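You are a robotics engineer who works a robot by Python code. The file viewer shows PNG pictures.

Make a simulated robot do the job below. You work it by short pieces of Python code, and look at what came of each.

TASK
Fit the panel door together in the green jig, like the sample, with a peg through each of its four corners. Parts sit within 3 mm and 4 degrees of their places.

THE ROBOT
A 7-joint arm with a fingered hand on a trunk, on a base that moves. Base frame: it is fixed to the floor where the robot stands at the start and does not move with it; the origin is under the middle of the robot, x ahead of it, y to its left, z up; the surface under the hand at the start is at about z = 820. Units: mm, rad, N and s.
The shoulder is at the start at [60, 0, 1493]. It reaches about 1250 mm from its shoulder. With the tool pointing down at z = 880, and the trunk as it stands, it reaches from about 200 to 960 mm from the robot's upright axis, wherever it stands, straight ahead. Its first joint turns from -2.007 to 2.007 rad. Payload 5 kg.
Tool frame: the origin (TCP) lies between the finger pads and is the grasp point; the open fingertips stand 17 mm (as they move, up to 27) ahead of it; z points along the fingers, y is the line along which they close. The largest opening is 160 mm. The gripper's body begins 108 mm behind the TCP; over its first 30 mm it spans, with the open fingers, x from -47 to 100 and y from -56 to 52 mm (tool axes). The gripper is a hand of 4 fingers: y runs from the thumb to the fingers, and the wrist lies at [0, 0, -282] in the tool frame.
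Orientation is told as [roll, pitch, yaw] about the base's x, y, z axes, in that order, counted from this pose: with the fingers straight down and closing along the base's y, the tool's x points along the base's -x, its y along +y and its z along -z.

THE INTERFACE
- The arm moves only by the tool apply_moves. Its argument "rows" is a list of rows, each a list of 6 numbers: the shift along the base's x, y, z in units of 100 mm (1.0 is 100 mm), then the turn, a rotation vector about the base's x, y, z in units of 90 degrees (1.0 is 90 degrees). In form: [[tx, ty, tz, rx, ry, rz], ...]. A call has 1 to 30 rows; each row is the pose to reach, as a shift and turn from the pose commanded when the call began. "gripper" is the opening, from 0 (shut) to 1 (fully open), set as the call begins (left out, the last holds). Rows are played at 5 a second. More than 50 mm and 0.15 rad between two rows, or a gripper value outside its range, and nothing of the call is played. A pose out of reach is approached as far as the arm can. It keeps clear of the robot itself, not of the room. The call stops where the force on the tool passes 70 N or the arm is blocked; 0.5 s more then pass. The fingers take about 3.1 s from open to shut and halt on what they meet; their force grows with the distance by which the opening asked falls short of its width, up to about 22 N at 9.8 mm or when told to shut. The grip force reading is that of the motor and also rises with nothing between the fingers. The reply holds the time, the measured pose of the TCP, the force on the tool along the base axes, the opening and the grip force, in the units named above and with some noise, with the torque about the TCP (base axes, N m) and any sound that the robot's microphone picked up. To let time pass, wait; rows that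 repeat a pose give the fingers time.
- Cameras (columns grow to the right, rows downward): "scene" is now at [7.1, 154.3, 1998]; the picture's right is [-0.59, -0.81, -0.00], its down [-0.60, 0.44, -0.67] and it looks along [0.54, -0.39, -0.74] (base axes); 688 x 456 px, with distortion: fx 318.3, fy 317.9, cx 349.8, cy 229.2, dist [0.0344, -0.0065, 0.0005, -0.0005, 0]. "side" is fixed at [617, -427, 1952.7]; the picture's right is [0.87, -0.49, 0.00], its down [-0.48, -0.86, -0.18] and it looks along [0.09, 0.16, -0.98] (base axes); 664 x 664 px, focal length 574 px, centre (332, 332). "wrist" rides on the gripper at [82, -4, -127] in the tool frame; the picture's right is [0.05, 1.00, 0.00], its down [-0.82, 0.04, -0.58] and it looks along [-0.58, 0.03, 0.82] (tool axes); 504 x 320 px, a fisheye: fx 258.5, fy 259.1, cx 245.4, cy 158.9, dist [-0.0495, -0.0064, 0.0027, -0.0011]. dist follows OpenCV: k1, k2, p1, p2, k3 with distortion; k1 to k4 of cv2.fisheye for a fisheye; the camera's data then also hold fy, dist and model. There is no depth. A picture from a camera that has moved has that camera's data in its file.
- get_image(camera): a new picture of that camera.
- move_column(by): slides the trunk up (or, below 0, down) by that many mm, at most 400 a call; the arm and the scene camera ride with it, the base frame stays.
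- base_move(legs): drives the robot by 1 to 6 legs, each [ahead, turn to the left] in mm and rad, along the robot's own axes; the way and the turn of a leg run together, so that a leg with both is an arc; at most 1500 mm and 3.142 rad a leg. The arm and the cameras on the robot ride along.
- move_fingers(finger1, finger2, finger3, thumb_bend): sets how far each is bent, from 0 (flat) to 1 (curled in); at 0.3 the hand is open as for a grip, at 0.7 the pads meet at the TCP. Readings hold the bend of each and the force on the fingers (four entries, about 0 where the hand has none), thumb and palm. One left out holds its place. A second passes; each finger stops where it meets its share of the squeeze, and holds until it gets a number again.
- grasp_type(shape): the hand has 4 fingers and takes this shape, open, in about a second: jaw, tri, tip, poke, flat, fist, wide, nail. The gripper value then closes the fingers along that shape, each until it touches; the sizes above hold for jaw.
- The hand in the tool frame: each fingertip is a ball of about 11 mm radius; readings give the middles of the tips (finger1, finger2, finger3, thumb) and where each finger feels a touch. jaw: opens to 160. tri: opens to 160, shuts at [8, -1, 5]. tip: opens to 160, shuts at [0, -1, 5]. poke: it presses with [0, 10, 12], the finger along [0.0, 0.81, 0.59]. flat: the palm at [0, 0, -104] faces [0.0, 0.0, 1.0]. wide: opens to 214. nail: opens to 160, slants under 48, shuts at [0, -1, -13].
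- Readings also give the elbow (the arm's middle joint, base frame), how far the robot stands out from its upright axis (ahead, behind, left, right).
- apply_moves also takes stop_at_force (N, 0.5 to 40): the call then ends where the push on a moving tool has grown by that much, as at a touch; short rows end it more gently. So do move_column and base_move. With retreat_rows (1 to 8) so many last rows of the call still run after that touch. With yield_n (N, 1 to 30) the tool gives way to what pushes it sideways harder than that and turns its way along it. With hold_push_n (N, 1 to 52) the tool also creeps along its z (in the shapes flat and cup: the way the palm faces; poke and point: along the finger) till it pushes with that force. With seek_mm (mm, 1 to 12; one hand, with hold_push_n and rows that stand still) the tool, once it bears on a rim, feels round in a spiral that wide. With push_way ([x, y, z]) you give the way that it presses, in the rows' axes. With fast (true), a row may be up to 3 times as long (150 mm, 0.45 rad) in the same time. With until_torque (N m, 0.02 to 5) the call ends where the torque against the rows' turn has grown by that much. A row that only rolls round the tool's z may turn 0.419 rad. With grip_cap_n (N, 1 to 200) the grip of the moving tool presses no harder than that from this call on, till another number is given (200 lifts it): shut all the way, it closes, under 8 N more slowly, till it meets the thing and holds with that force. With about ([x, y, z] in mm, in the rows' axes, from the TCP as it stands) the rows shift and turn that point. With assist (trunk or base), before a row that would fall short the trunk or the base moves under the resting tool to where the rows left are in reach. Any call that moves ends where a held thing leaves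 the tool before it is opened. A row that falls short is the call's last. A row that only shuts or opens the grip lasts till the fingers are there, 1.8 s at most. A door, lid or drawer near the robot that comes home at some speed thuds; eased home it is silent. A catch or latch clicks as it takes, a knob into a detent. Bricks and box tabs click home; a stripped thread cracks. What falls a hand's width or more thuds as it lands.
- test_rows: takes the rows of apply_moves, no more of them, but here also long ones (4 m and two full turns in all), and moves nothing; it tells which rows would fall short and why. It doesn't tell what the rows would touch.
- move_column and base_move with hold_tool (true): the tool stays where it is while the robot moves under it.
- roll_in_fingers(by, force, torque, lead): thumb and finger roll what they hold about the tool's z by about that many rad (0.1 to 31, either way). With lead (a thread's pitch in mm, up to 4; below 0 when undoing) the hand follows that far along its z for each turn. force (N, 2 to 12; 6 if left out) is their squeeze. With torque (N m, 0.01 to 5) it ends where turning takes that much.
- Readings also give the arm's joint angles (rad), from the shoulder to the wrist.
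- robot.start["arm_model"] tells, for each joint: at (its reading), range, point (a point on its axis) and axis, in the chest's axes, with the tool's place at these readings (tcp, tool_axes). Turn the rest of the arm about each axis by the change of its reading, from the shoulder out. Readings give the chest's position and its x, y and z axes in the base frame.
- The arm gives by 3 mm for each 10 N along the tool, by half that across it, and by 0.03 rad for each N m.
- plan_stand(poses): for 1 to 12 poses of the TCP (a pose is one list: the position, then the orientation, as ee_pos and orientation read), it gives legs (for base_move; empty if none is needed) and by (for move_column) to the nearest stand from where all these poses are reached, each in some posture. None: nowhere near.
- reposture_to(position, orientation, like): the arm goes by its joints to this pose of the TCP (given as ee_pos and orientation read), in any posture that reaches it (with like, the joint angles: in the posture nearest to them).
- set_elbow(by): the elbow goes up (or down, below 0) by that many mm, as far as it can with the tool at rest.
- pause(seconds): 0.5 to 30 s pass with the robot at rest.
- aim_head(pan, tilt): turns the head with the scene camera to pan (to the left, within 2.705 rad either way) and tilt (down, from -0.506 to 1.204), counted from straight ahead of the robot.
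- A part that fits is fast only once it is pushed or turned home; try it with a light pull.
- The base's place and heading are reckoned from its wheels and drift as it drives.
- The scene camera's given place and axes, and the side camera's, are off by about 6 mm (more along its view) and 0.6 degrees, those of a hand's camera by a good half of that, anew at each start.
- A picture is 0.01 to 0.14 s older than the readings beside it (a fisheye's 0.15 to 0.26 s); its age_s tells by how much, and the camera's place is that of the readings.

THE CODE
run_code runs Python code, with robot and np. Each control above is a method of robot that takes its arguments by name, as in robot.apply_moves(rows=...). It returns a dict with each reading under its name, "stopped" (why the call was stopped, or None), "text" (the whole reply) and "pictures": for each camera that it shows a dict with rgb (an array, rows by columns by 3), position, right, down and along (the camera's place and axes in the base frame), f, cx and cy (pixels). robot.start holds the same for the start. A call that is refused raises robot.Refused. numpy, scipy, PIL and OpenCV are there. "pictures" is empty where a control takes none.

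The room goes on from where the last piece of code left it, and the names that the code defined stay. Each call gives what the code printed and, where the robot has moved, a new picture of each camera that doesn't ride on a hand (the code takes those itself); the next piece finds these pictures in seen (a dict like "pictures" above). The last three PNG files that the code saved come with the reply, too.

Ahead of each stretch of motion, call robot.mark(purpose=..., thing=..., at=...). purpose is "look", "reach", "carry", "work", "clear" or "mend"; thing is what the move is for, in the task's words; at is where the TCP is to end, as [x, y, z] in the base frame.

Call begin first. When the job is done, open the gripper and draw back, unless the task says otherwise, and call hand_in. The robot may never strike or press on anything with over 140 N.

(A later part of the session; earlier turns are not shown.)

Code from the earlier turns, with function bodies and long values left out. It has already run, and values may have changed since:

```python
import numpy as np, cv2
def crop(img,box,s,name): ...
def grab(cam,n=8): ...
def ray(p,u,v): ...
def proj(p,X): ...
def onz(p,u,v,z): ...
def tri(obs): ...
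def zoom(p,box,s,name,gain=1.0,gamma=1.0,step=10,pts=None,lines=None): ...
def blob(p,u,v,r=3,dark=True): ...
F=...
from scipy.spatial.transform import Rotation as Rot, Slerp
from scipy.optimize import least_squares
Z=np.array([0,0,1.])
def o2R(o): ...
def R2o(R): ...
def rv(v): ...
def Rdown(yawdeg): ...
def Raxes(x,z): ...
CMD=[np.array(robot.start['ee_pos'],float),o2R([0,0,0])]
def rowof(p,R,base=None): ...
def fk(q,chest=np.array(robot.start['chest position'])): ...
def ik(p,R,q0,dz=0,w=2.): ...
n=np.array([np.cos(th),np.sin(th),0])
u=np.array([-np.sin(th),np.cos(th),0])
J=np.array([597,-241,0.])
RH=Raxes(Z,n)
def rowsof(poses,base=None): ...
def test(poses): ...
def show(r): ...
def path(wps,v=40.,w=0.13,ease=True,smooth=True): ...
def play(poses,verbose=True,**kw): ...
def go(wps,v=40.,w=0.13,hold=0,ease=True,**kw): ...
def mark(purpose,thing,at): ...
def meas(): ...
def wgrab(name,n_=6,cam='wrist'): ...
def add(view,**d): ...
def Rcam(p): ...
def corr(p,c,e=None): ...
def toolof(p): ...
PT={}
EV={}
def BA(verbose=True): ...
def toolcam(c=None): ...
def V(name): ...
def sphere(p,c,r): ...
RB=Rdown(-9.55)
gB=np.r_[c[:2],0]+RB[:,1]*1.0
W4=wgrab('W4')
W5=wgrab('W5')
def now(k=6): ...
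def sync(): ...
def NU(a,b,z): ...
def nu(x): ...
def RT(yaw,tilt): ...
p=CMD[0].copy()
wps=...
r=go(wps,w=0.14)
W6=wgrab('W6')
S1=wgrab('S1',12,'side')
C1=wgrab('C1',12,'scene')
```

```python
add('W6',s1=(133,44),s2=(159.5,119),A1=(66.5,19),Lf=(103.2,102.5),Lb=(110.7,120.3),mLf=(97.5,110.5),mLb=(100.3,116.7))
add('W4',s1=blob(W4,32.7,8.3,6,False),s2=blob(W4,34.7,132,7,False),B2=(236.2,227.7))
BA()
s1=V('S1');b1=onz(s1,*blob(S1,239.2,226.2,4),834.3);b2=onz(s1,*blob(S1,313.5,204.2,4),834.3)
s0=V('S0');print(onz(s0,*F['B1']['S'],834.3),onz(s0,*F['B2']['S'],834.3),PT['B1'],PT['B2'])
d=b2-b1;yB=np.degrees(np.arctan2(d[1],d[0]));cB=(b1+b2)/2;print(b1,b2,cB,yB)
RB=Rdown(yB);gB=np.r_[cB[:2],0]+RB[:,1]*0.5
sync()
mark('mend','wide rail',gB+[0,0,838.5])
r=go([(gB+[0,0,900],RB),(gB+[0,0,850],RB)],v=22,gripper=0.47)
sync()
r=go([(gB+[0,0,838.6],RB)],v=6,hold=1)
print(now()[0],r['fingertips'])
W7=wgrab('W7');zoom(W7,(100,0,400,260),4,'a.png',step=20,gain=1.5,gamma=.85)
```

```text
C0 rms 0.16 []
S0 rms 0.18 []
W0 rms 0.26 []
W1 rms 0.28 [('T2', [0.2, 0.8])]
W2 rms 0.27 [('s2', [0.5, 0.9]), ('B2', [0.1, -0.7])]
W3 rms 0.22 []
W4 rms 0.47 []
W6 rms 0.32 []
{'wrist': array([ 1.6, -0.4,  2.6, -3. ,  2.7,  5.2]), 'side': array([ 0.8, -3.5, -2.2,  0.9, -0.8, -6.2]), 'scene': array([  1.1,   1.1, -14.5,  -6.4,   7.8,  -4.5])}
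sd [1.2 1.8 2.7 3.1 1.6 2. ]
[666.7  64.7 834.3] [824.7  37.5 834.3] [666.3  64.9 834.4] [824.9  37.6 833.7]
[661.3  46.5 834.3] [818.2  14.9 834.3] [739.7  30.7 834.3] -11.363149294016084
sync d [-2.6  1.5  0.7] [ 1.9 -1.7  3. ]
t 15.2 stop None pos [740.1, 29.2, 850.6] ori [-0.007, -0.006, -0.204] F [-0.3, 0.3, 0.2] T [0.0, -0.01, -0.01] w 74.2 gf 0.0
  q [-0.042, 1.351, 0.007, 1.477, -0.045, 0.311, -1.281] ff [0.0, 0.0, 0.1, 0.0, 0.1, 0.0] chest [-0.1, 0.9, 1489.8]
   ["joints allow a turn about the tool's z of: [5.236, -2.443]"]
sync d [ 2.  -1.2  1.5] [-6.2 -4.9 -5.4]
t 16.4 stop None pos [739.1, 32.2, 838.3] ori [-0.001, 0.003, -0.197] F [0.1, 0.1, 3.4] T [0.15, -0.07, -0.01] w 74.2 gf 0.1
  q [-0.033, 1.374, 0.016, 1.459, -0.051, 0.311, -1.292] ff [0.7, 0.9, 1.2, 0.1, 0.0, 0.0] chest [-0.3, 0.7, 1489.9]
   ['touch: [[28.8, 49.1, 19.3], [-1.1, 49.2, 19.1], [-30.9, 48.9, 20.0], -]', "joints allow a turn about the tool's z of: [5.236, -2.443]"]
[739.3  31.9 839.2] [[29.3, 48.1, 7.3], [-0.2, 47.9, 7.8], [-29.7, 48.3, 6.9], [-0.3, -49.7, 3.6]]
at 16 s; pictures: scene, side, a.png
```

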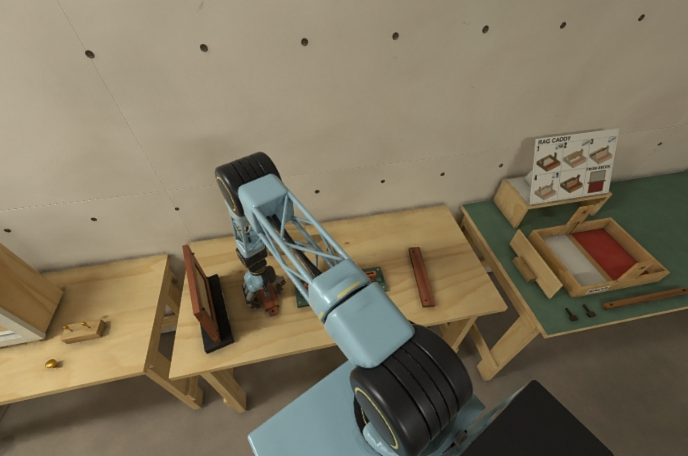

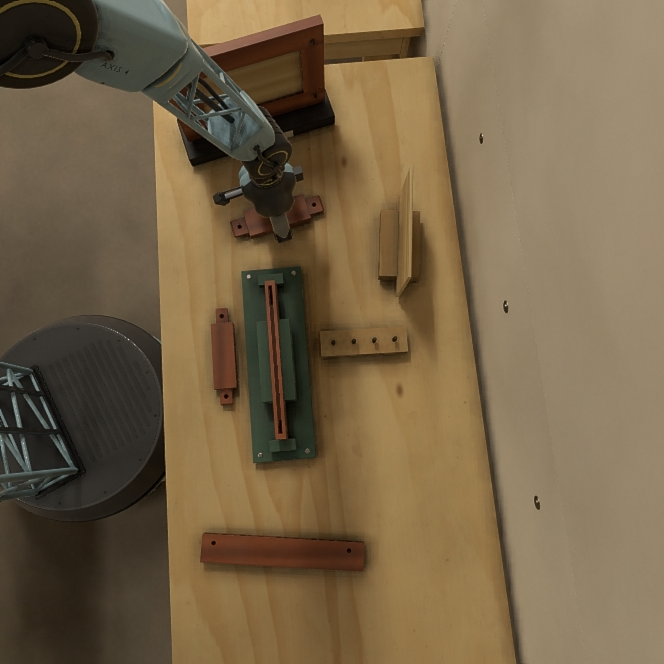

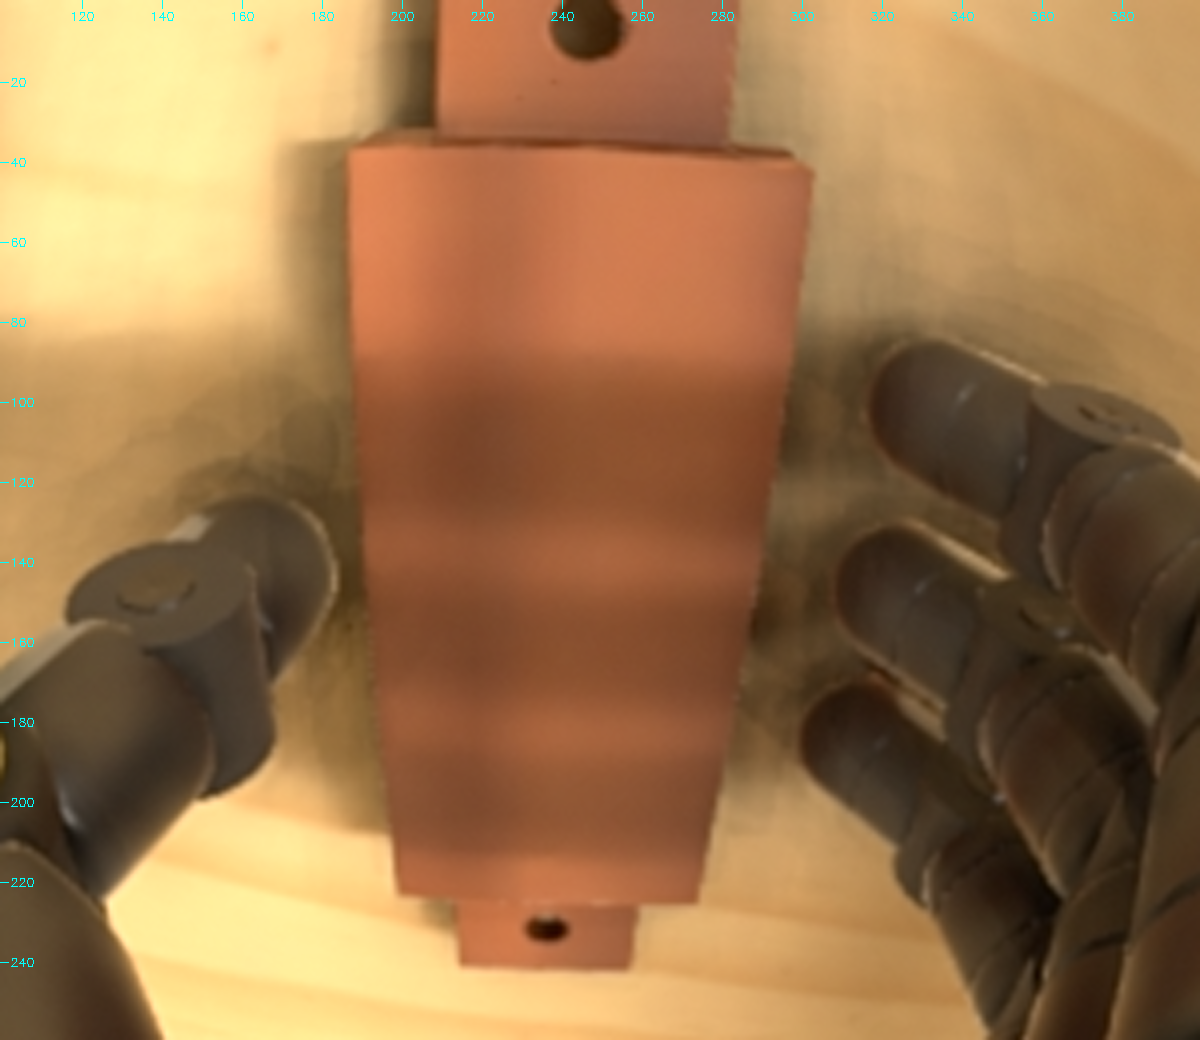

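```python
r=go([(CMD[0]-RB[:,1]*1.0+[0,0,0.3],RB)],hold=7,gripper=0.0)
print(r['fingertips'],r['bend'])
W8=wgrab('W8');zoom(W8,(100,0,400,260),4,'a.png',step=20,gain=1.5,gamma=.85)
print(now()[0])
```

```text
t 18.5 stop None pos [738.1, 29.6, 838.5] ori [0.001, 0.001, -0.198] F [-0.1, 0.9, 0.7] T [0.07, -0.04, -0.01] w 51.8 gf 22.2
  q [-0.031, 1.374, 0.017, 1.463, -0.052, 0.307, -1.293] ff [6.7, 6.9, 7.5, 0.1, 19.0, 0.1] chest [-0.2, 1.0, 1489.8]
   ['mean force: [0.19, 1.27, 2.68]', 'touch: [[29.3, 25.9, 5.7], [-0.4, 25.4, 6.1], [-29.9, 25.1, 6.7], [-0.5, -31.9, 3.0]]', "joints allow a turn about the tool's z of: [5.236, -2.443]"]
[[29.8, 32.4, 5.6], [0.0, 31.9, 6.3], [-30.0, 31.9, 5.2], [-0.1, -41.2, 2.6]] [0.59, 0.59, 0.59, 0.55]
[737.8  30.3 838.7]
at 18 s; pictures: scene, side, a.png
```

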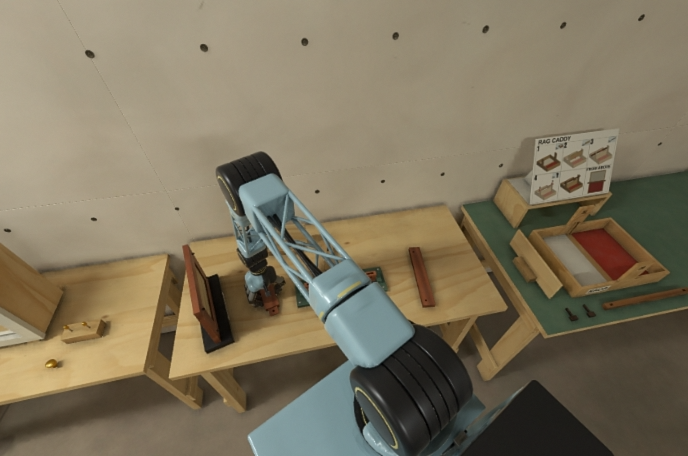

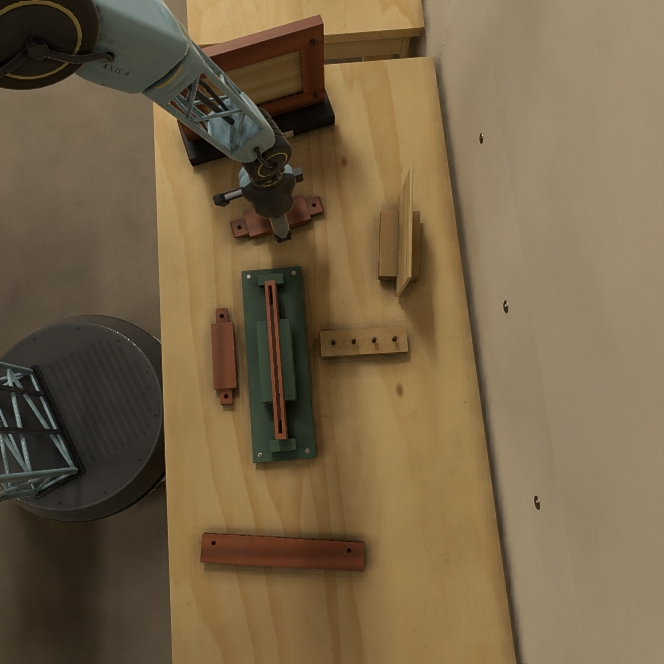

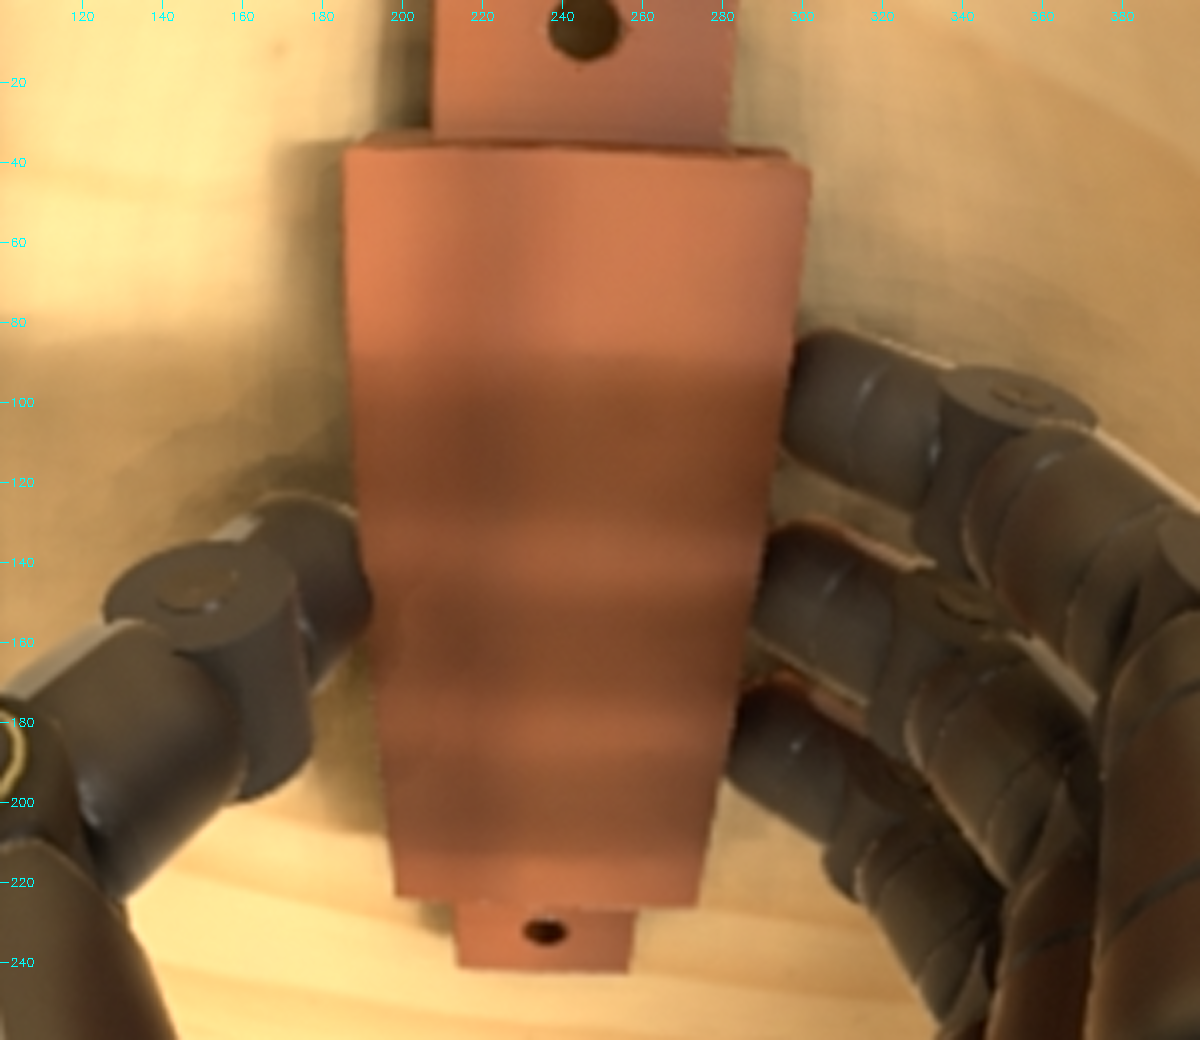

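```python
mark('carry','wide rail',NU(4,123.5,954))
p=CMD[0].copy()
r=go([(p+[0,0,30],RB)],v=12)
print(r['fingertips'])
W9=wgrab('W9');zoom(W9,(100,0,400,260),4,'a.png',step=20,gain=1.5,gamma=.85)
```

```text
t 19.7 stop None pos [737.2, 30.9, 870.3] ori [-0.003, 0.003, -0.198] F [-0.2, 0.3, -0.7] T [-0.01, 0.03, 0.0] w 51.7 gf 22.1
  q [-0.033, 1.314, 0.016, 1.51, -0.056, 0.319, -1.285] ff [6.7, 6.6, 6.4, 0.0, 19.9, 0.1] chest [-0.2, 0.9, 1489.8]
   ['touch: [[29.8, 24.3, 4.9], [-0.5, 23.3, 5.3], [-29.8, 23.8, 4.6], [-0.1, -31.9, 3.4]]', "joints allow a turn about the tool's z of: [5.236, -2.443]"]
[[29.8, 32.4, 5.6], [0.0, 31.9, 6.3], [-30.0, 31.9, 5.2], [-0.1, -41.2, 2.6]]
at 20 s; pictures: scene, side, a.png
```

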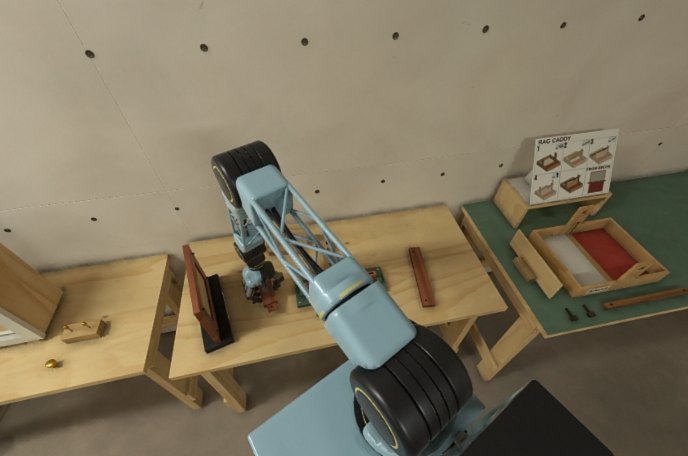

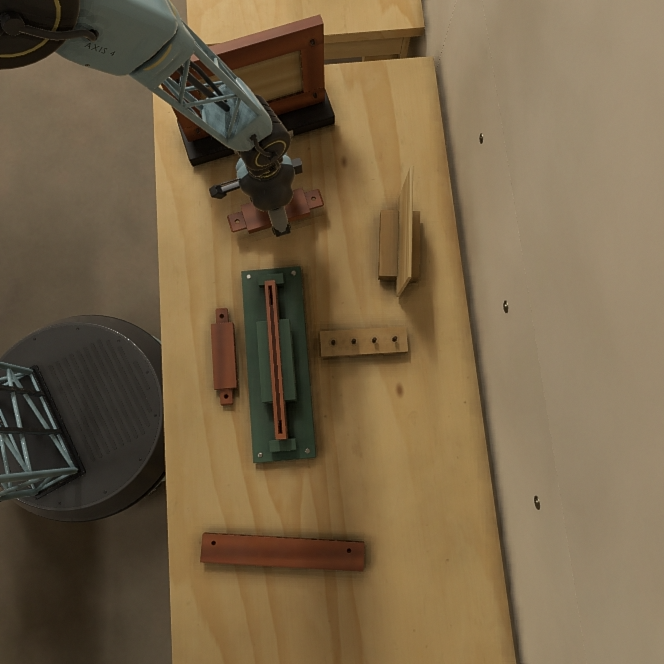

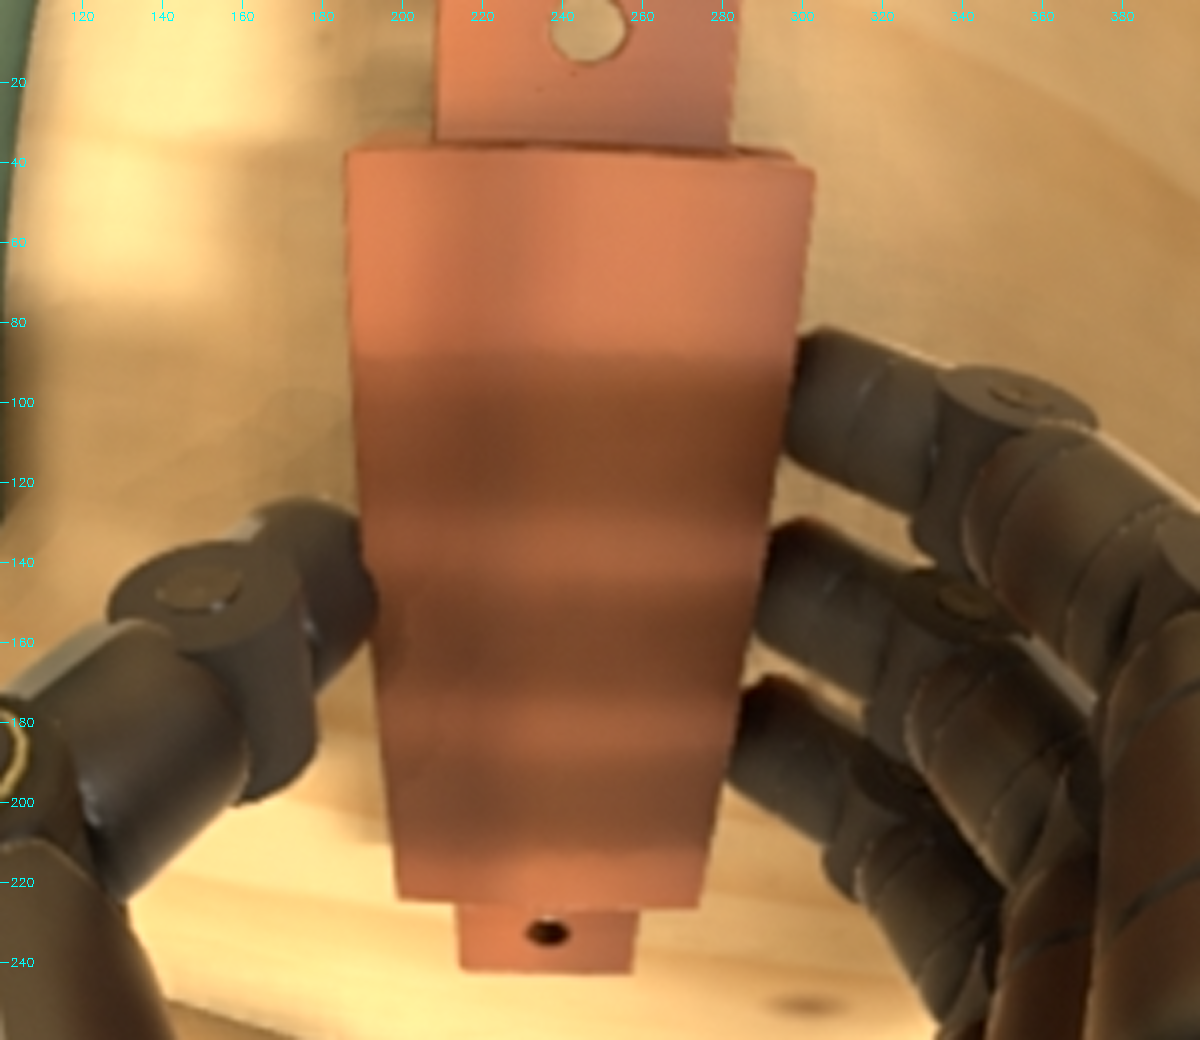

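```python
p=CMD[0].copy()
wps=[(p+[0,0,40],RB),((712,-20,985),RT(-45,5)),((680,-80,1025),RT(-110,32)),(NU(6,124,1025),RT(-170,66)),(NU(-4.4,119.5,1000),RH)]
r=go(wps,v=30,w=0.12)
W10=wgrab('W10');zoom(W10,(0,0,504,320),3,'a.png',step=20,gain=1.3,gamma=.85)
print(r['fingertips'])
```

```text
t 27.2 stop None pos [639.0, -130.5, 998.8] ori [1.147, 1.564, -2.414] F [0.8, 0.7, 0.0] T [-0.02, -0.01, 0.0] w 51.7 gf 22.0
  q [0.798, 1.796, 0.478, 2.018, -0.478, -1.986, 0.841] ff [6.7, 6.7, 6.6, 0.0, 19.9, 0.0] chest [-0.9, 1.1, 1488.2]
   ['touch: [[29.7, 23.3, 5.2], [-0.5, 24.3, 4.8], [-30.1, 24.1, 5.5], [-0.1, -31.9, 3.5]]', "joints allow a turn about the tool's z of: [0.0, -3.84]"]
[[29.8, 32.4, 5.6], [0.0, 31.9, 6.3], [-30.0, 31.9, 5.2], [-0.1, -41.2, 2.6]]
at 27 s; pictures: scene, side, a.png
```

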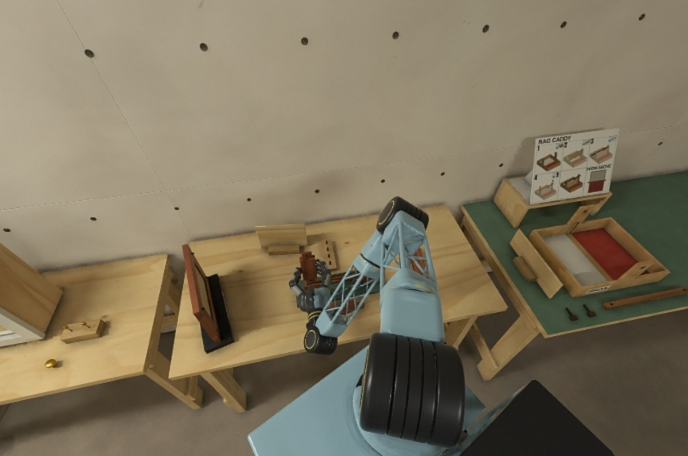

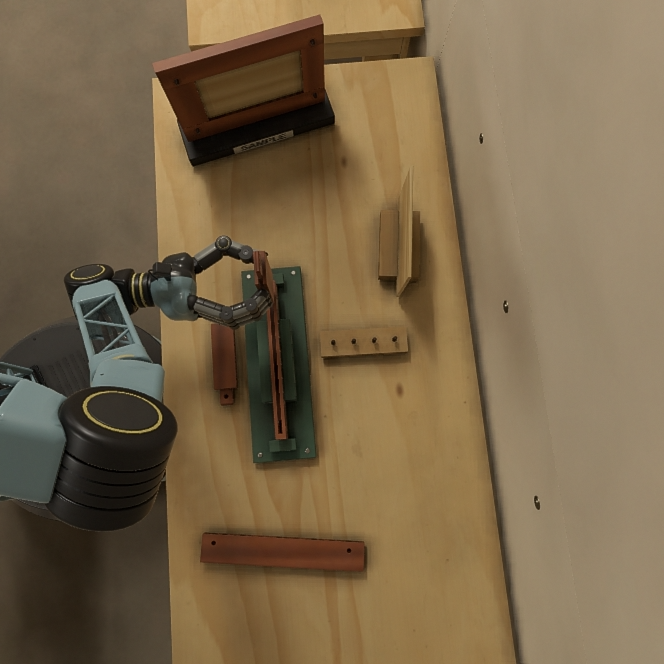

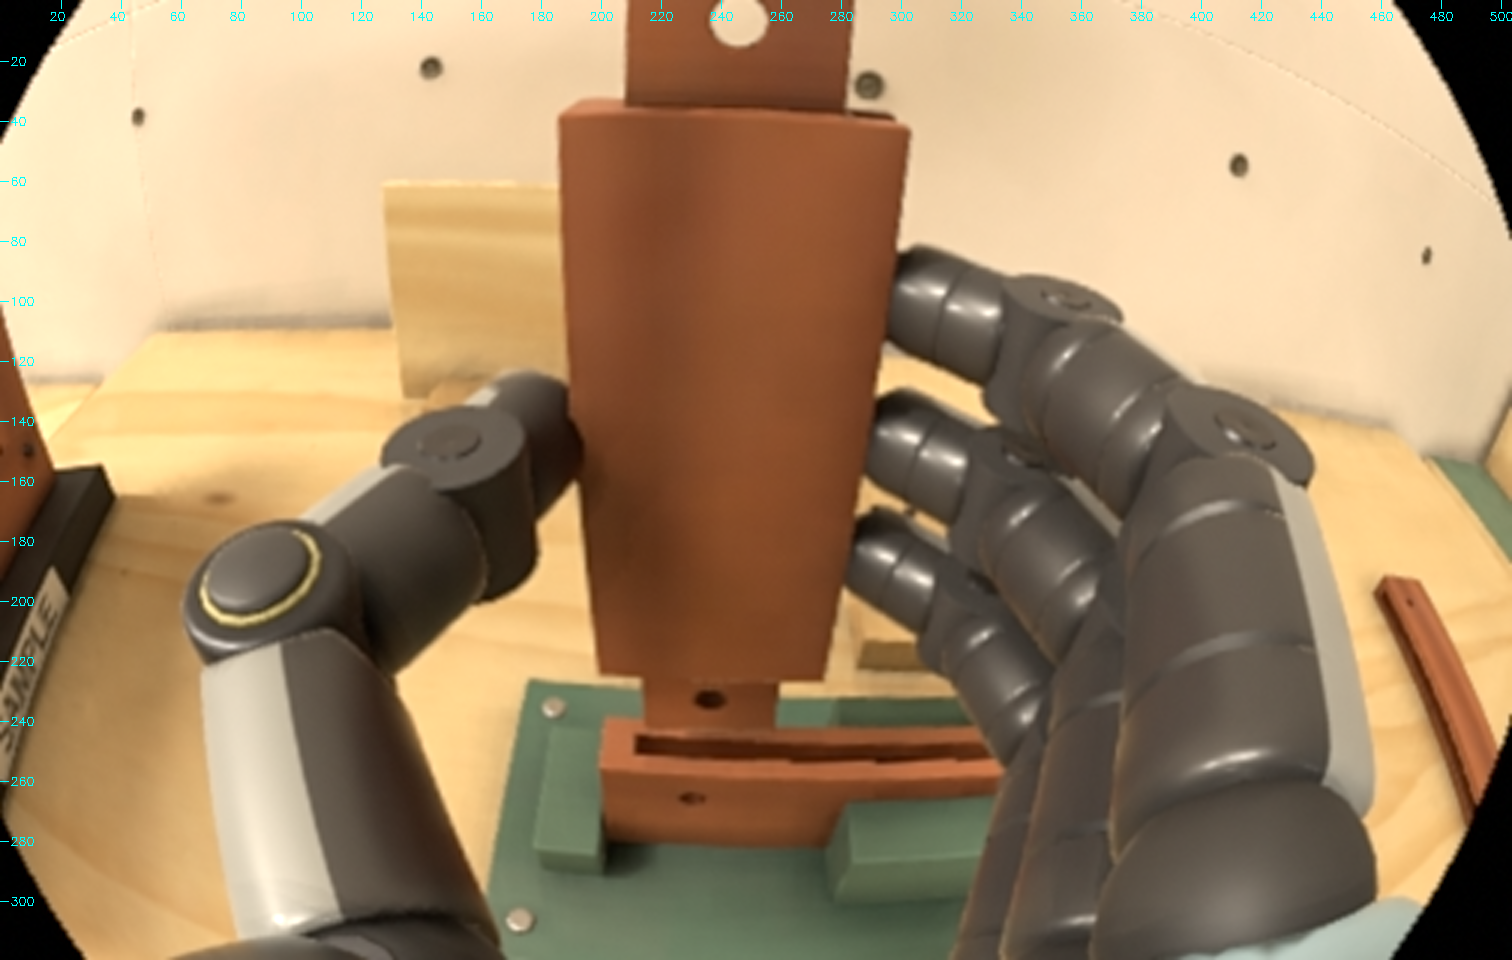

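```python
S2=wgrab('S2',10,'side')
zoom(W10,(160,210,300,315),10,'a.png',gain=1.5,gamma=.8)
zoom(S2,(235,235,305,325),12,'b.png',gain=1.7,gamma=.8)
zoom(W10,(175,0,315,60),10,'c.png',gain=1.5,gamma=.8)
```

```text
at 27 s; pictures: a.png, b.png, c.png
```

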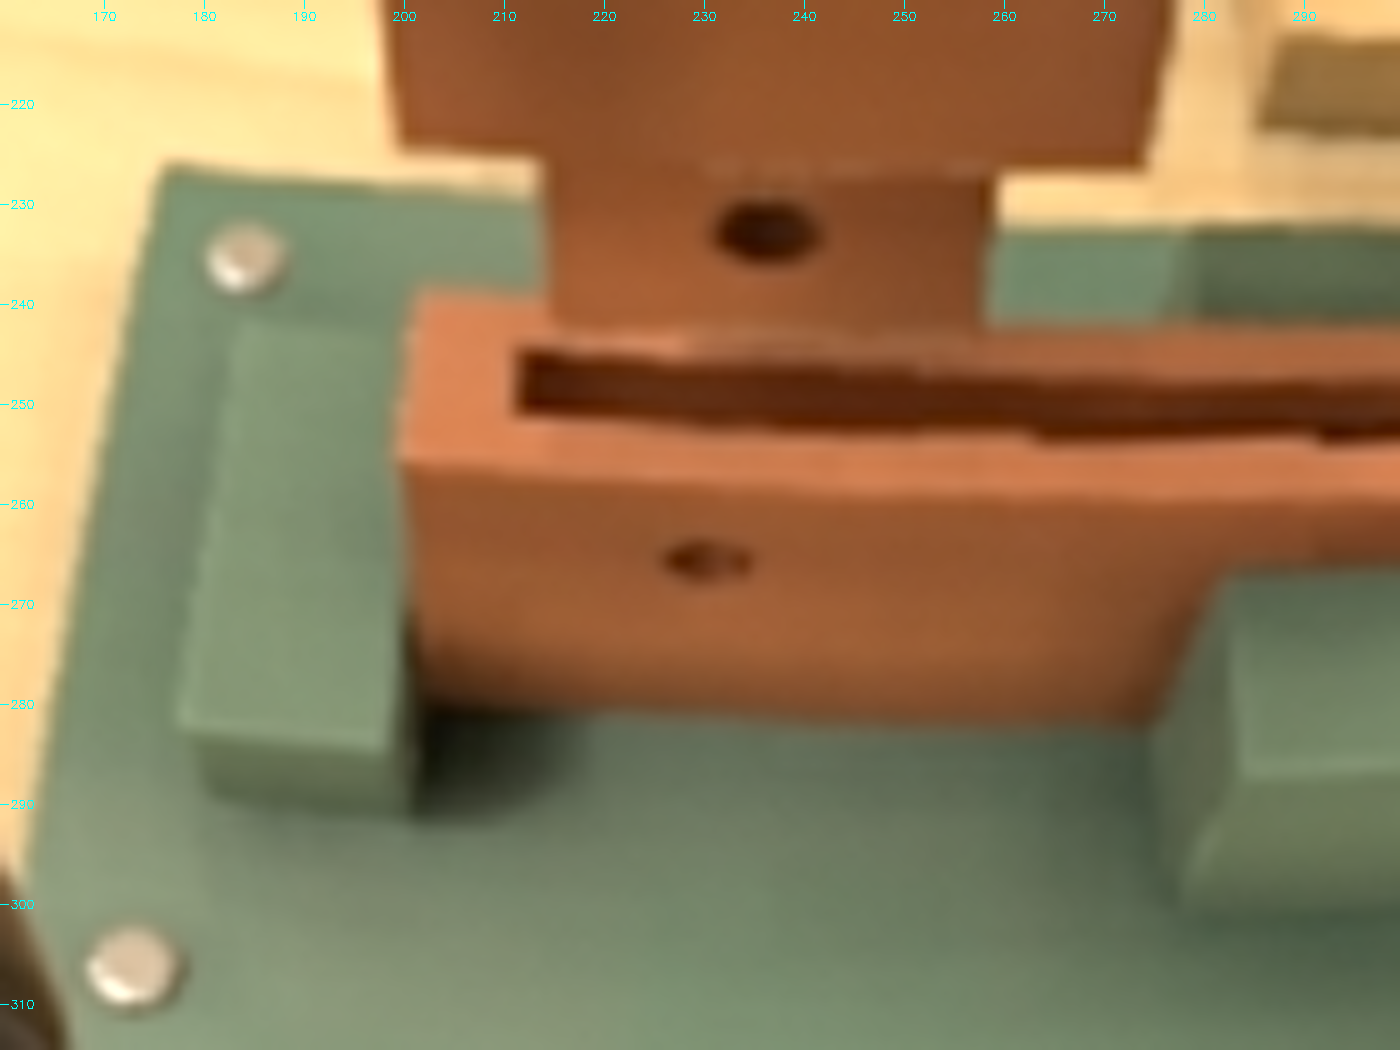

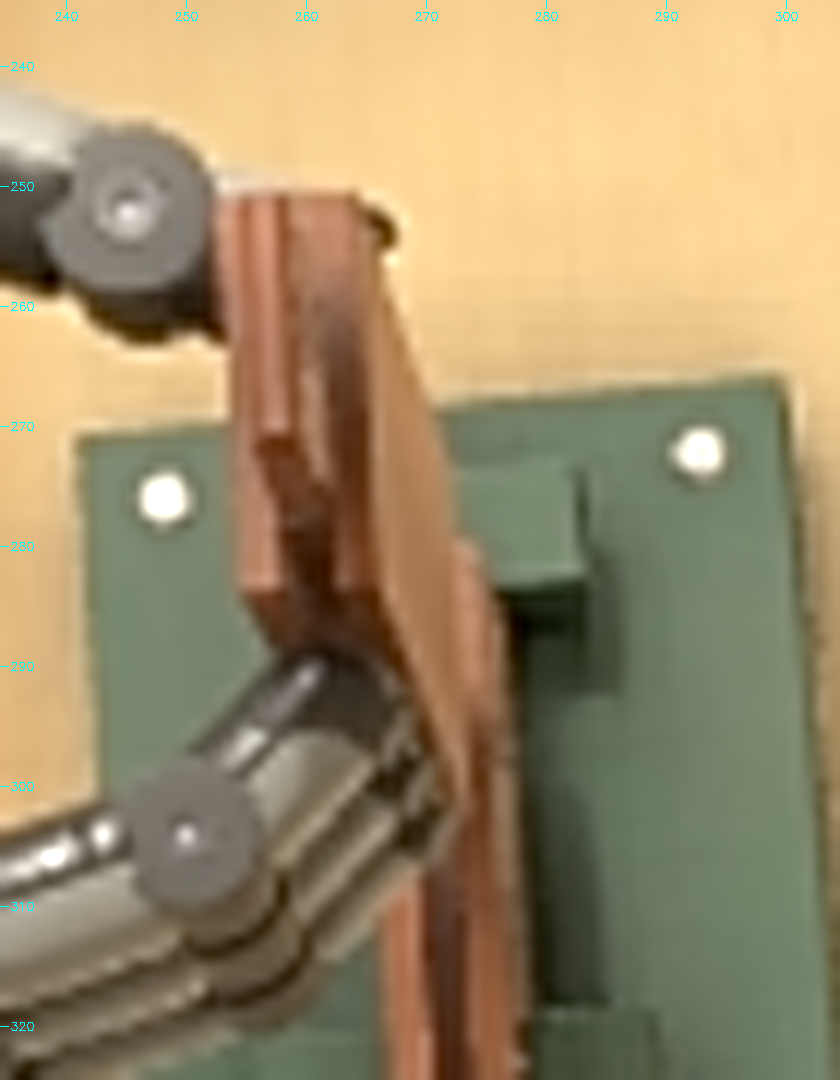

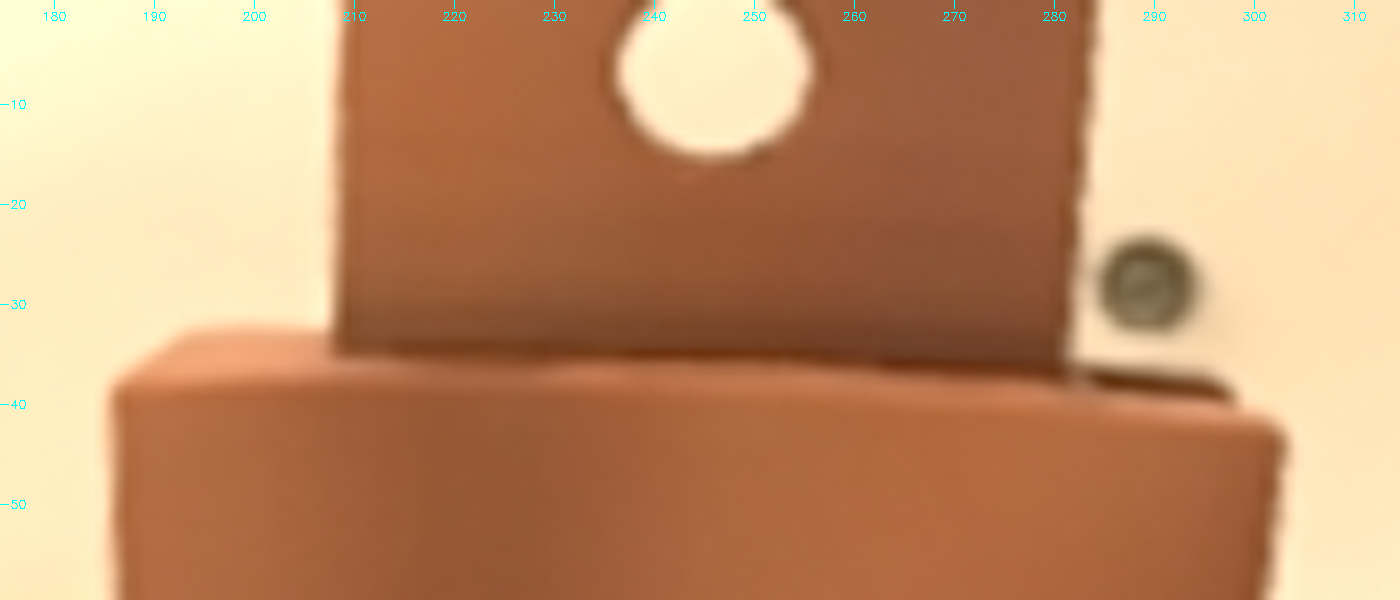

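```python
add('W10',s1=(172.9,306.3),s2=(184.1,235.4),Lf=(199.2,255.6),Lb=(201.3,238.5),mLf=(211,251),mLb=(211.3,244.3),hL=(230.3,265.7),T2=blob(W10,469.7,200.3,3))
BA()
for k in ['Lf','Lb','Rf','Rb','mLf','mLb','mRf','mRb','hL','hR','s1','s2','s3','s4','A1','A2','T1','T2']: print(k,nu(PT[k]))
BJ=np.stack([u,n,Z],1)   # local axes a,b,c (left-handed order is only used as a coordinate map)
def fitpose(obs,c0,dims0=(),dsd=(),Rn=None,prior=None):
    # obs: (view, fn(dims)->local abc, uv)
    B=BJ if Rn is None else Rn
    Vs={v:V(v) for v,_,_ in obs}
    def f(x):
        R=rv(x[3:6]/1000)@B;d=x[6:]
        r=[(proj(Vs[v],x[:3]+R@np.array(L(*d) if callable(L) else L,float))[0]-uv)/.35 for v,L,uv in obs]
        r.append((d-np.array(dims0))/np.array(dsd) if len(d) else [])
        if prior is not None: r.append(prior(x))
        return np.concatenate(r)
    s=least_squares(f,np.r_[c0,0,0,0,dims0]);x=s.x;sd=np.sqrt(np.diag(np.linalg.pinv(s.jac.T@s.jac)))
    print('res px',np.round(s.fun[:2*len(obs)]*.35,1).tolist());print('centre nu',nu(x[:3]),'rot about n,u,z deg',np.round(np.degrees(np.array([x[3:6]@n,x[3:6]@u,x[5]])/1000),2).tolist(),'dims',x[6:],'sd',sd)
    return x[:3],rv(x[3:6]/1000),x[6:]
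obs=[('W10',lambda W,L:(W/2,-10,L/2),(185.6,38.3)),('W10',lambda W,L:(-W/2,-10,L/2),(303.2,42.3)),('W10',lambda W,L:(W/2,-10,-L/2),(199.5,224.7)),('W10',lambda W,L:(-W/2,-10,-L/2),(274.2,226.6)),
('W10',lambda W,L:(0,-3.5,-L/2-15),(236.3,232.8)),('W10',lambda W,L:(0,-3.5,L/2+15),(246,6.3)),('W10',lambda W,L:(W/2,10,L/2),(193.5,32.6)),
('S2',lambda W,L:(W/2,-10,L/2),(252.3,250.8)),('S2',lambda W,L:(W/2,10,L/2),(264.3,250.3)),('S2',lambda W,L:(-W/2,-10,L/2),(254.6,283.6)),('S2',lambda W,L:(-W/2,10,L/2),(266.5,283.1))]
cR,RR,dm=fitpose(obs,NU(4,123,1000),(55,130),(.5,.5))
pt,Rt=toolof(W10);print('tool',nu(pt),np.degrees(Rot.from_matrix(Rt@RH.T).as_rotvec())@np.stack([n,u,Z],1),'in hand',Rt.T@(cR-pt))
print('tip',nu(cR+RR@Z*-94))
```

```text
C0 rms 0.18 []
S0 rms 0.18 []
W0 rms 0.38 [('T2', [-0.1, -0.9])]
W1 rms 0.28 [('T2', [0.9, 0.1])]
W10 rms 0.76 [('s1', [0.3, 1.3]), ('s2', [0.0, 0.9]), ('T2', [0.4, -2.5])]
W2 rms 0.30 [('s2', [0.6, 1.0]), ('B2', [0.0, -0.9])]
W3 rms 0.22 []
W4 rms 0.48 [('s1', [-0.7, 0.6])]
W6 rms 0.33 [('s2', [-0.6, 0.7])]
{'wrist': array([ 0.6, -2.3,  1.4, -9.4,  4.1,  0.7]), 'side': array([ 0.3, -3.1, -2.6,  1.1, -0.5, -9.7]), 'scene': array([  2.1,   1. , -13.3,  -6.4,   7.3,  -5.5])}
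sd [0.4 0.8 1.6 2.9 1.4 1.8]
Lf [ -9.3 151.9 889.6]
Lb [ 10.5 152.2 889.4]
Rf [  -7.4 -148.2  888.6]
Rb [  12.2 -148.5  887.7]
mLf [ -3.3 142.  889.5]
mLb [  4.1 142.1 889.6]
mRf [  -2.1 -139.   888. ]
mRb [   5.4 -138.5  889.1]
hL [ -8.9 124.2 875. ]
hR [  -8.3 -125.8  874.4]
s1 [-45.3 178.5 841. ]
s2 [ 45.1 179.  842.6]
s3 [ -43.7 -173.7  840.1]
s4 [  46.2 -173.2  840.4]
A1 [-104.5  102.7  834.8]
A2 [-103.7  -56.8  833.9]
T1 [-138.8 -326.4  838. ]
T2 [ 110.4 -360.6  836.5]
res px [-0.1, -0.7, -0.6, -0.2, -0.1, 0.3, 0.0, 0.4, 0.2, -0.7, -0.4, 0.7, -0.4, -0.3, -0.2, 1.4, 0.1, 0.9, -0.4, 1.3, 0.2, 0.8]
centre nu [  0.7 121.6 999.4] rot about n,u,z deg [-0.94, 0.43, 0.38] dims [ 55.4 129.9] sd [0.2 0.1 0.2 1.8 3.1 5.7 0.2 0.4]
tool [ -6.  119.7 999.4] [-0.4  0.1 -0.2] in hand [-0.  -1.9  6.6]
tip [ -0.  120.1 905.4]
at 27 s; pictures: none, as the robot has not moved
```

```python
def rel(dp,dR=np.eye(3),about=None):
    p,R=CMD
    if about is None: return (p+dp,dR@R)
    pt=now()[0];o=about-pt
    return (p+dp+o-dR@o,dR@R)
tip=cR+RR@Z*-94
dR=rv(Z*np.radians(.34))@RR.T
tgt=NU(0.5,124.0,892.5)
r=go([rel(tgt-tip,dR,tip)],v=6,hold=1)
W11=wgrab('W11');zoom(W11,(160,200,300,305),10,'a.png',gain=1.5,gamma=.8)
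print(nu(toolof(W11)[0]))
```

```text
t 28.6 stop None pos [641.1, -129.2, 987.9] ori [-2.427, 1.558, 0.292] F [0.6, 0.5, -1.3] T [-0.04, 0.01, 0.01] w 51.7 gf 21.9
  q [0.75, 1.808, 0.452, 1.976, -0.449, -2.007, 0.904] ff [6.6, 6.9, 6.4, 0.0, 19.9, 0.1] chest [-0.5, -0.5, 1490.7]
   ['touch: [[30.3, 24.9, 3.9], [0.2, 24.1, 5.1], [-30.0, 24.4, 4.9], [0.4, -31.9, 2.3]]', "joints allow a turn about the tool's z of: [0.0, -3.84]"]
[ -6.4 122.2 986.6]
at 29 s; pictures: scene, side, a.png
```

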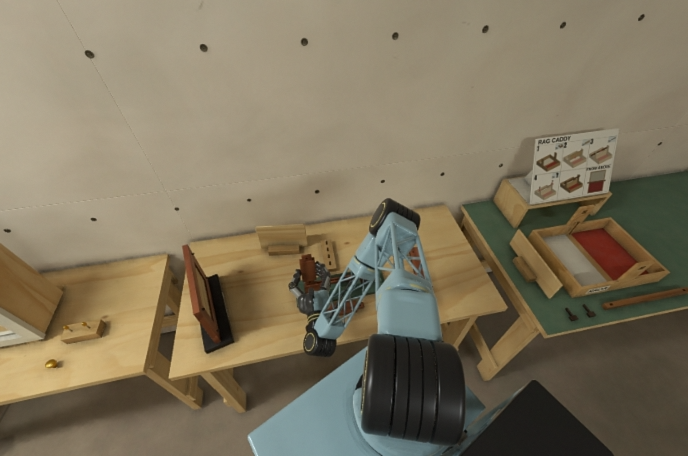

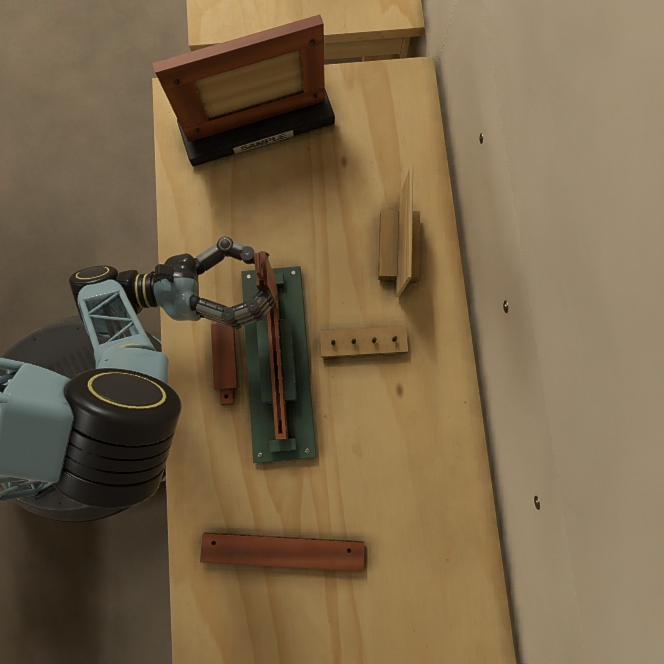

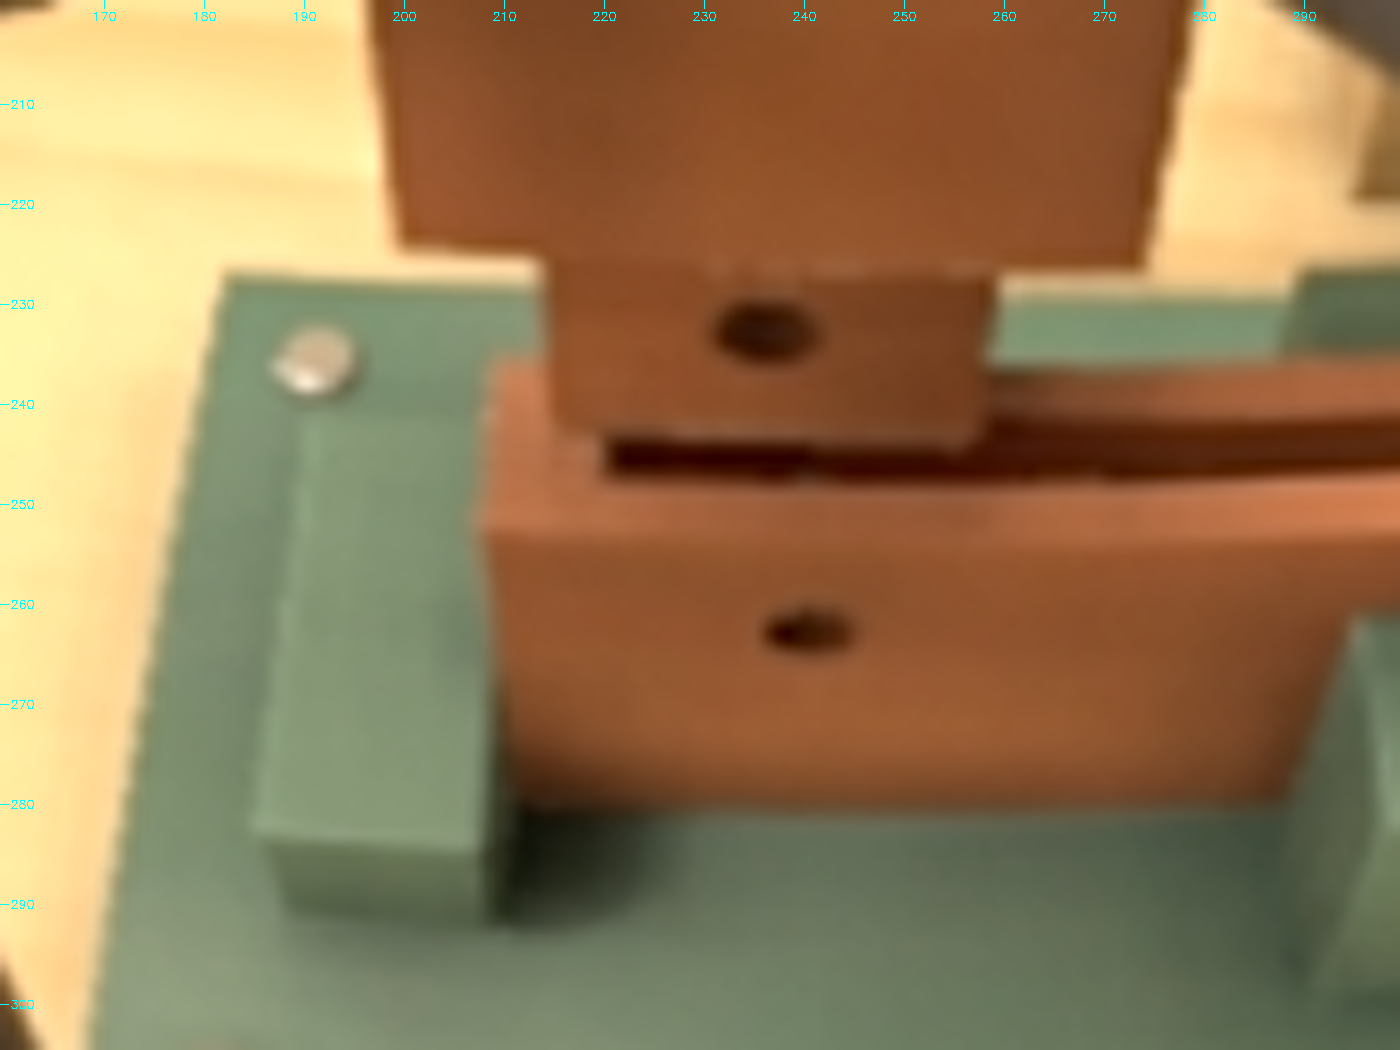

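```python
NUZ=np.stack([n,u,Z],1)
def rdeg(R,Rref=None): return np.round(np.degrees(Rot.from_matrix(R@(RH if Rref is None else Rref).T).as_rotvec())@NUZ,2).tolist()
print('cmd',nu(CMD[0]),rdeg(CMD[1]));pt,Rt=toolof(W11);print('meas',nu(pt),rdeg(Rt))
pt0,Rt0_=toolof(W10);print('W10',nu(pt0),rdeg(Rt0_),EV['W10'])
add('W11',s2=(191.3,235.6),Lf=(207,252.3),Lb=(208.7,235.7),mLf=(219.9,247.5),hL=(240.5,262.8),T2=blob(W11,*proj(V('W11'),PT['T2'])[0],3))
BA();print(EV)
for k in ['Lf','Lb','mLf','mLb','hL','hR']: print(k,nu(PT[k]))
obs=[('W11',lambda W,L:(W/2,-10,L/2),(185.6,38.3)),('W11',lambda W,L:(-W/2,-10,L/2),(303.2,42.3)),('W11',lambda W,L:(W/2,-10,-L/2),(199.5,224.7)),('W11',lambda W,L:(-W/2,-10,-L/2),(274.2,226.6)),
('W11',lambda W,L:(0,-3.5,-L/2-15),(236.3,232.8)),('W11',lambda W,L:(0,-3.5,L/2+15),(246,6.3)),('W11',lambda W,L:(W/2,10,L/2),(193.5,32.6))]
cR,RR,dm=fitpose(obs,NU(4,123,1000),(55.3,130),(.3,.3));print('tip',nu(cR+RR@Z*-94))
zoom(W11,(0,0,504,320),3,'a.png',step=20,gain=1.3,gamma=.85)
```

```text
cmd [ -4.6 121.9 987. ] [0.94, -0.42, -0.04]
meas [ -6.4 122.2 986.6] [0.45, -0.69, -0.18]
W10 [ -6.  119.7 999.4] [-0.36, 0.13, -0.16] [-0.1  0.   0.2 -2.2  0.8  1.1]
C0 rms 0.18 []
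S0 rms 0.18 []
W0 rms 0.42 [('T2', [-0.1, -1.1])]
W1 rms 0.30 [('T2', [1.0, 0.0])]
W10 rms 0.61 [('s1', [0.3, 1.3]), ('s2', [0.3, 1.1]), ('T2', [-0.4, -1.5])]
W11 rms 0.96 [('Lb', [0.1, -0.8]), ('T2', [3.1, -0.2])]
W2 rms 0.28 [('s2', [0.3, 0.9]), ('B2', [0.0, -0.8])]
W3 rms 0.23 []
W4 rms 0.51 [('s1', [-0.8, 0.5])]
W6 rms 0.35 [('s2', [-0.7, 0.7])]
{'wrist': array([-0.6, -2.6,  3.1, -6.7,  4.4,  1.5]), 'side': array([ 0.9, -2.8, -0.8,  0.1, -0.6, -9.4]), 'scene': array([  2.3,   0.9, -11. ,  -7.2,   7.8,  -5.2])}
sd [0.5 0.7 1.6 2.4 1.4 1.7]
{'W0': array([ 0.2, -0. ,  0. ,  0.6, -0.8, -3.3]), 'W1': array([-0.3,  0.1, -0.5,  0.8,  1.5,  0.4]), 'W2': array([ 0.2, -0.2,  0.2, -0.8, -0.5,  0.5]), 'W3': array([-0.6,  0.1, -0.4,  0.8,  0.6, -3.6]), 'W4': array([ 0.3, -0. ,  0.1,  0.1, -0.2,  1. ]), 'W6': array([ 0.2, -0.1,  0.1, -0.4, -0.8, -0. ]), 'W10': array([-1.1, -0.7, -0.2, -4.2,  8.1,  0.7]), 'W11': array([ 0.5,  1.3,  0.5,  0.2, -1.8,  0.5])}
Lf [ -8.9 151.  888. ]
Lb [ 10.8 151.2 887.5]
mLf [ -2.9 140.9 887.7]
mLb [  4.4 141.2 887.9]
hL [ -8.5 123.  873.2]
hR [  -8.  -126.8  872.5]
res px [0.1, -0.5, -0.0, 0.1, 0.0, 0.4, -0.0, 0.4, 0.3, -0.7, -0.0, 0.7, -0.3, -0.3]
centre nu [  1.9 126.7 986.9] rot about n,u,z deg [0.13, -0.92, 0.3] dims [ 55.3 129.9] sd [0.4 0.2 0.2 2.2 4.  7.2 0.2 0.3]
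tip [  3.4 126.9 892.9]
at 29 s; pictures: a.png
```

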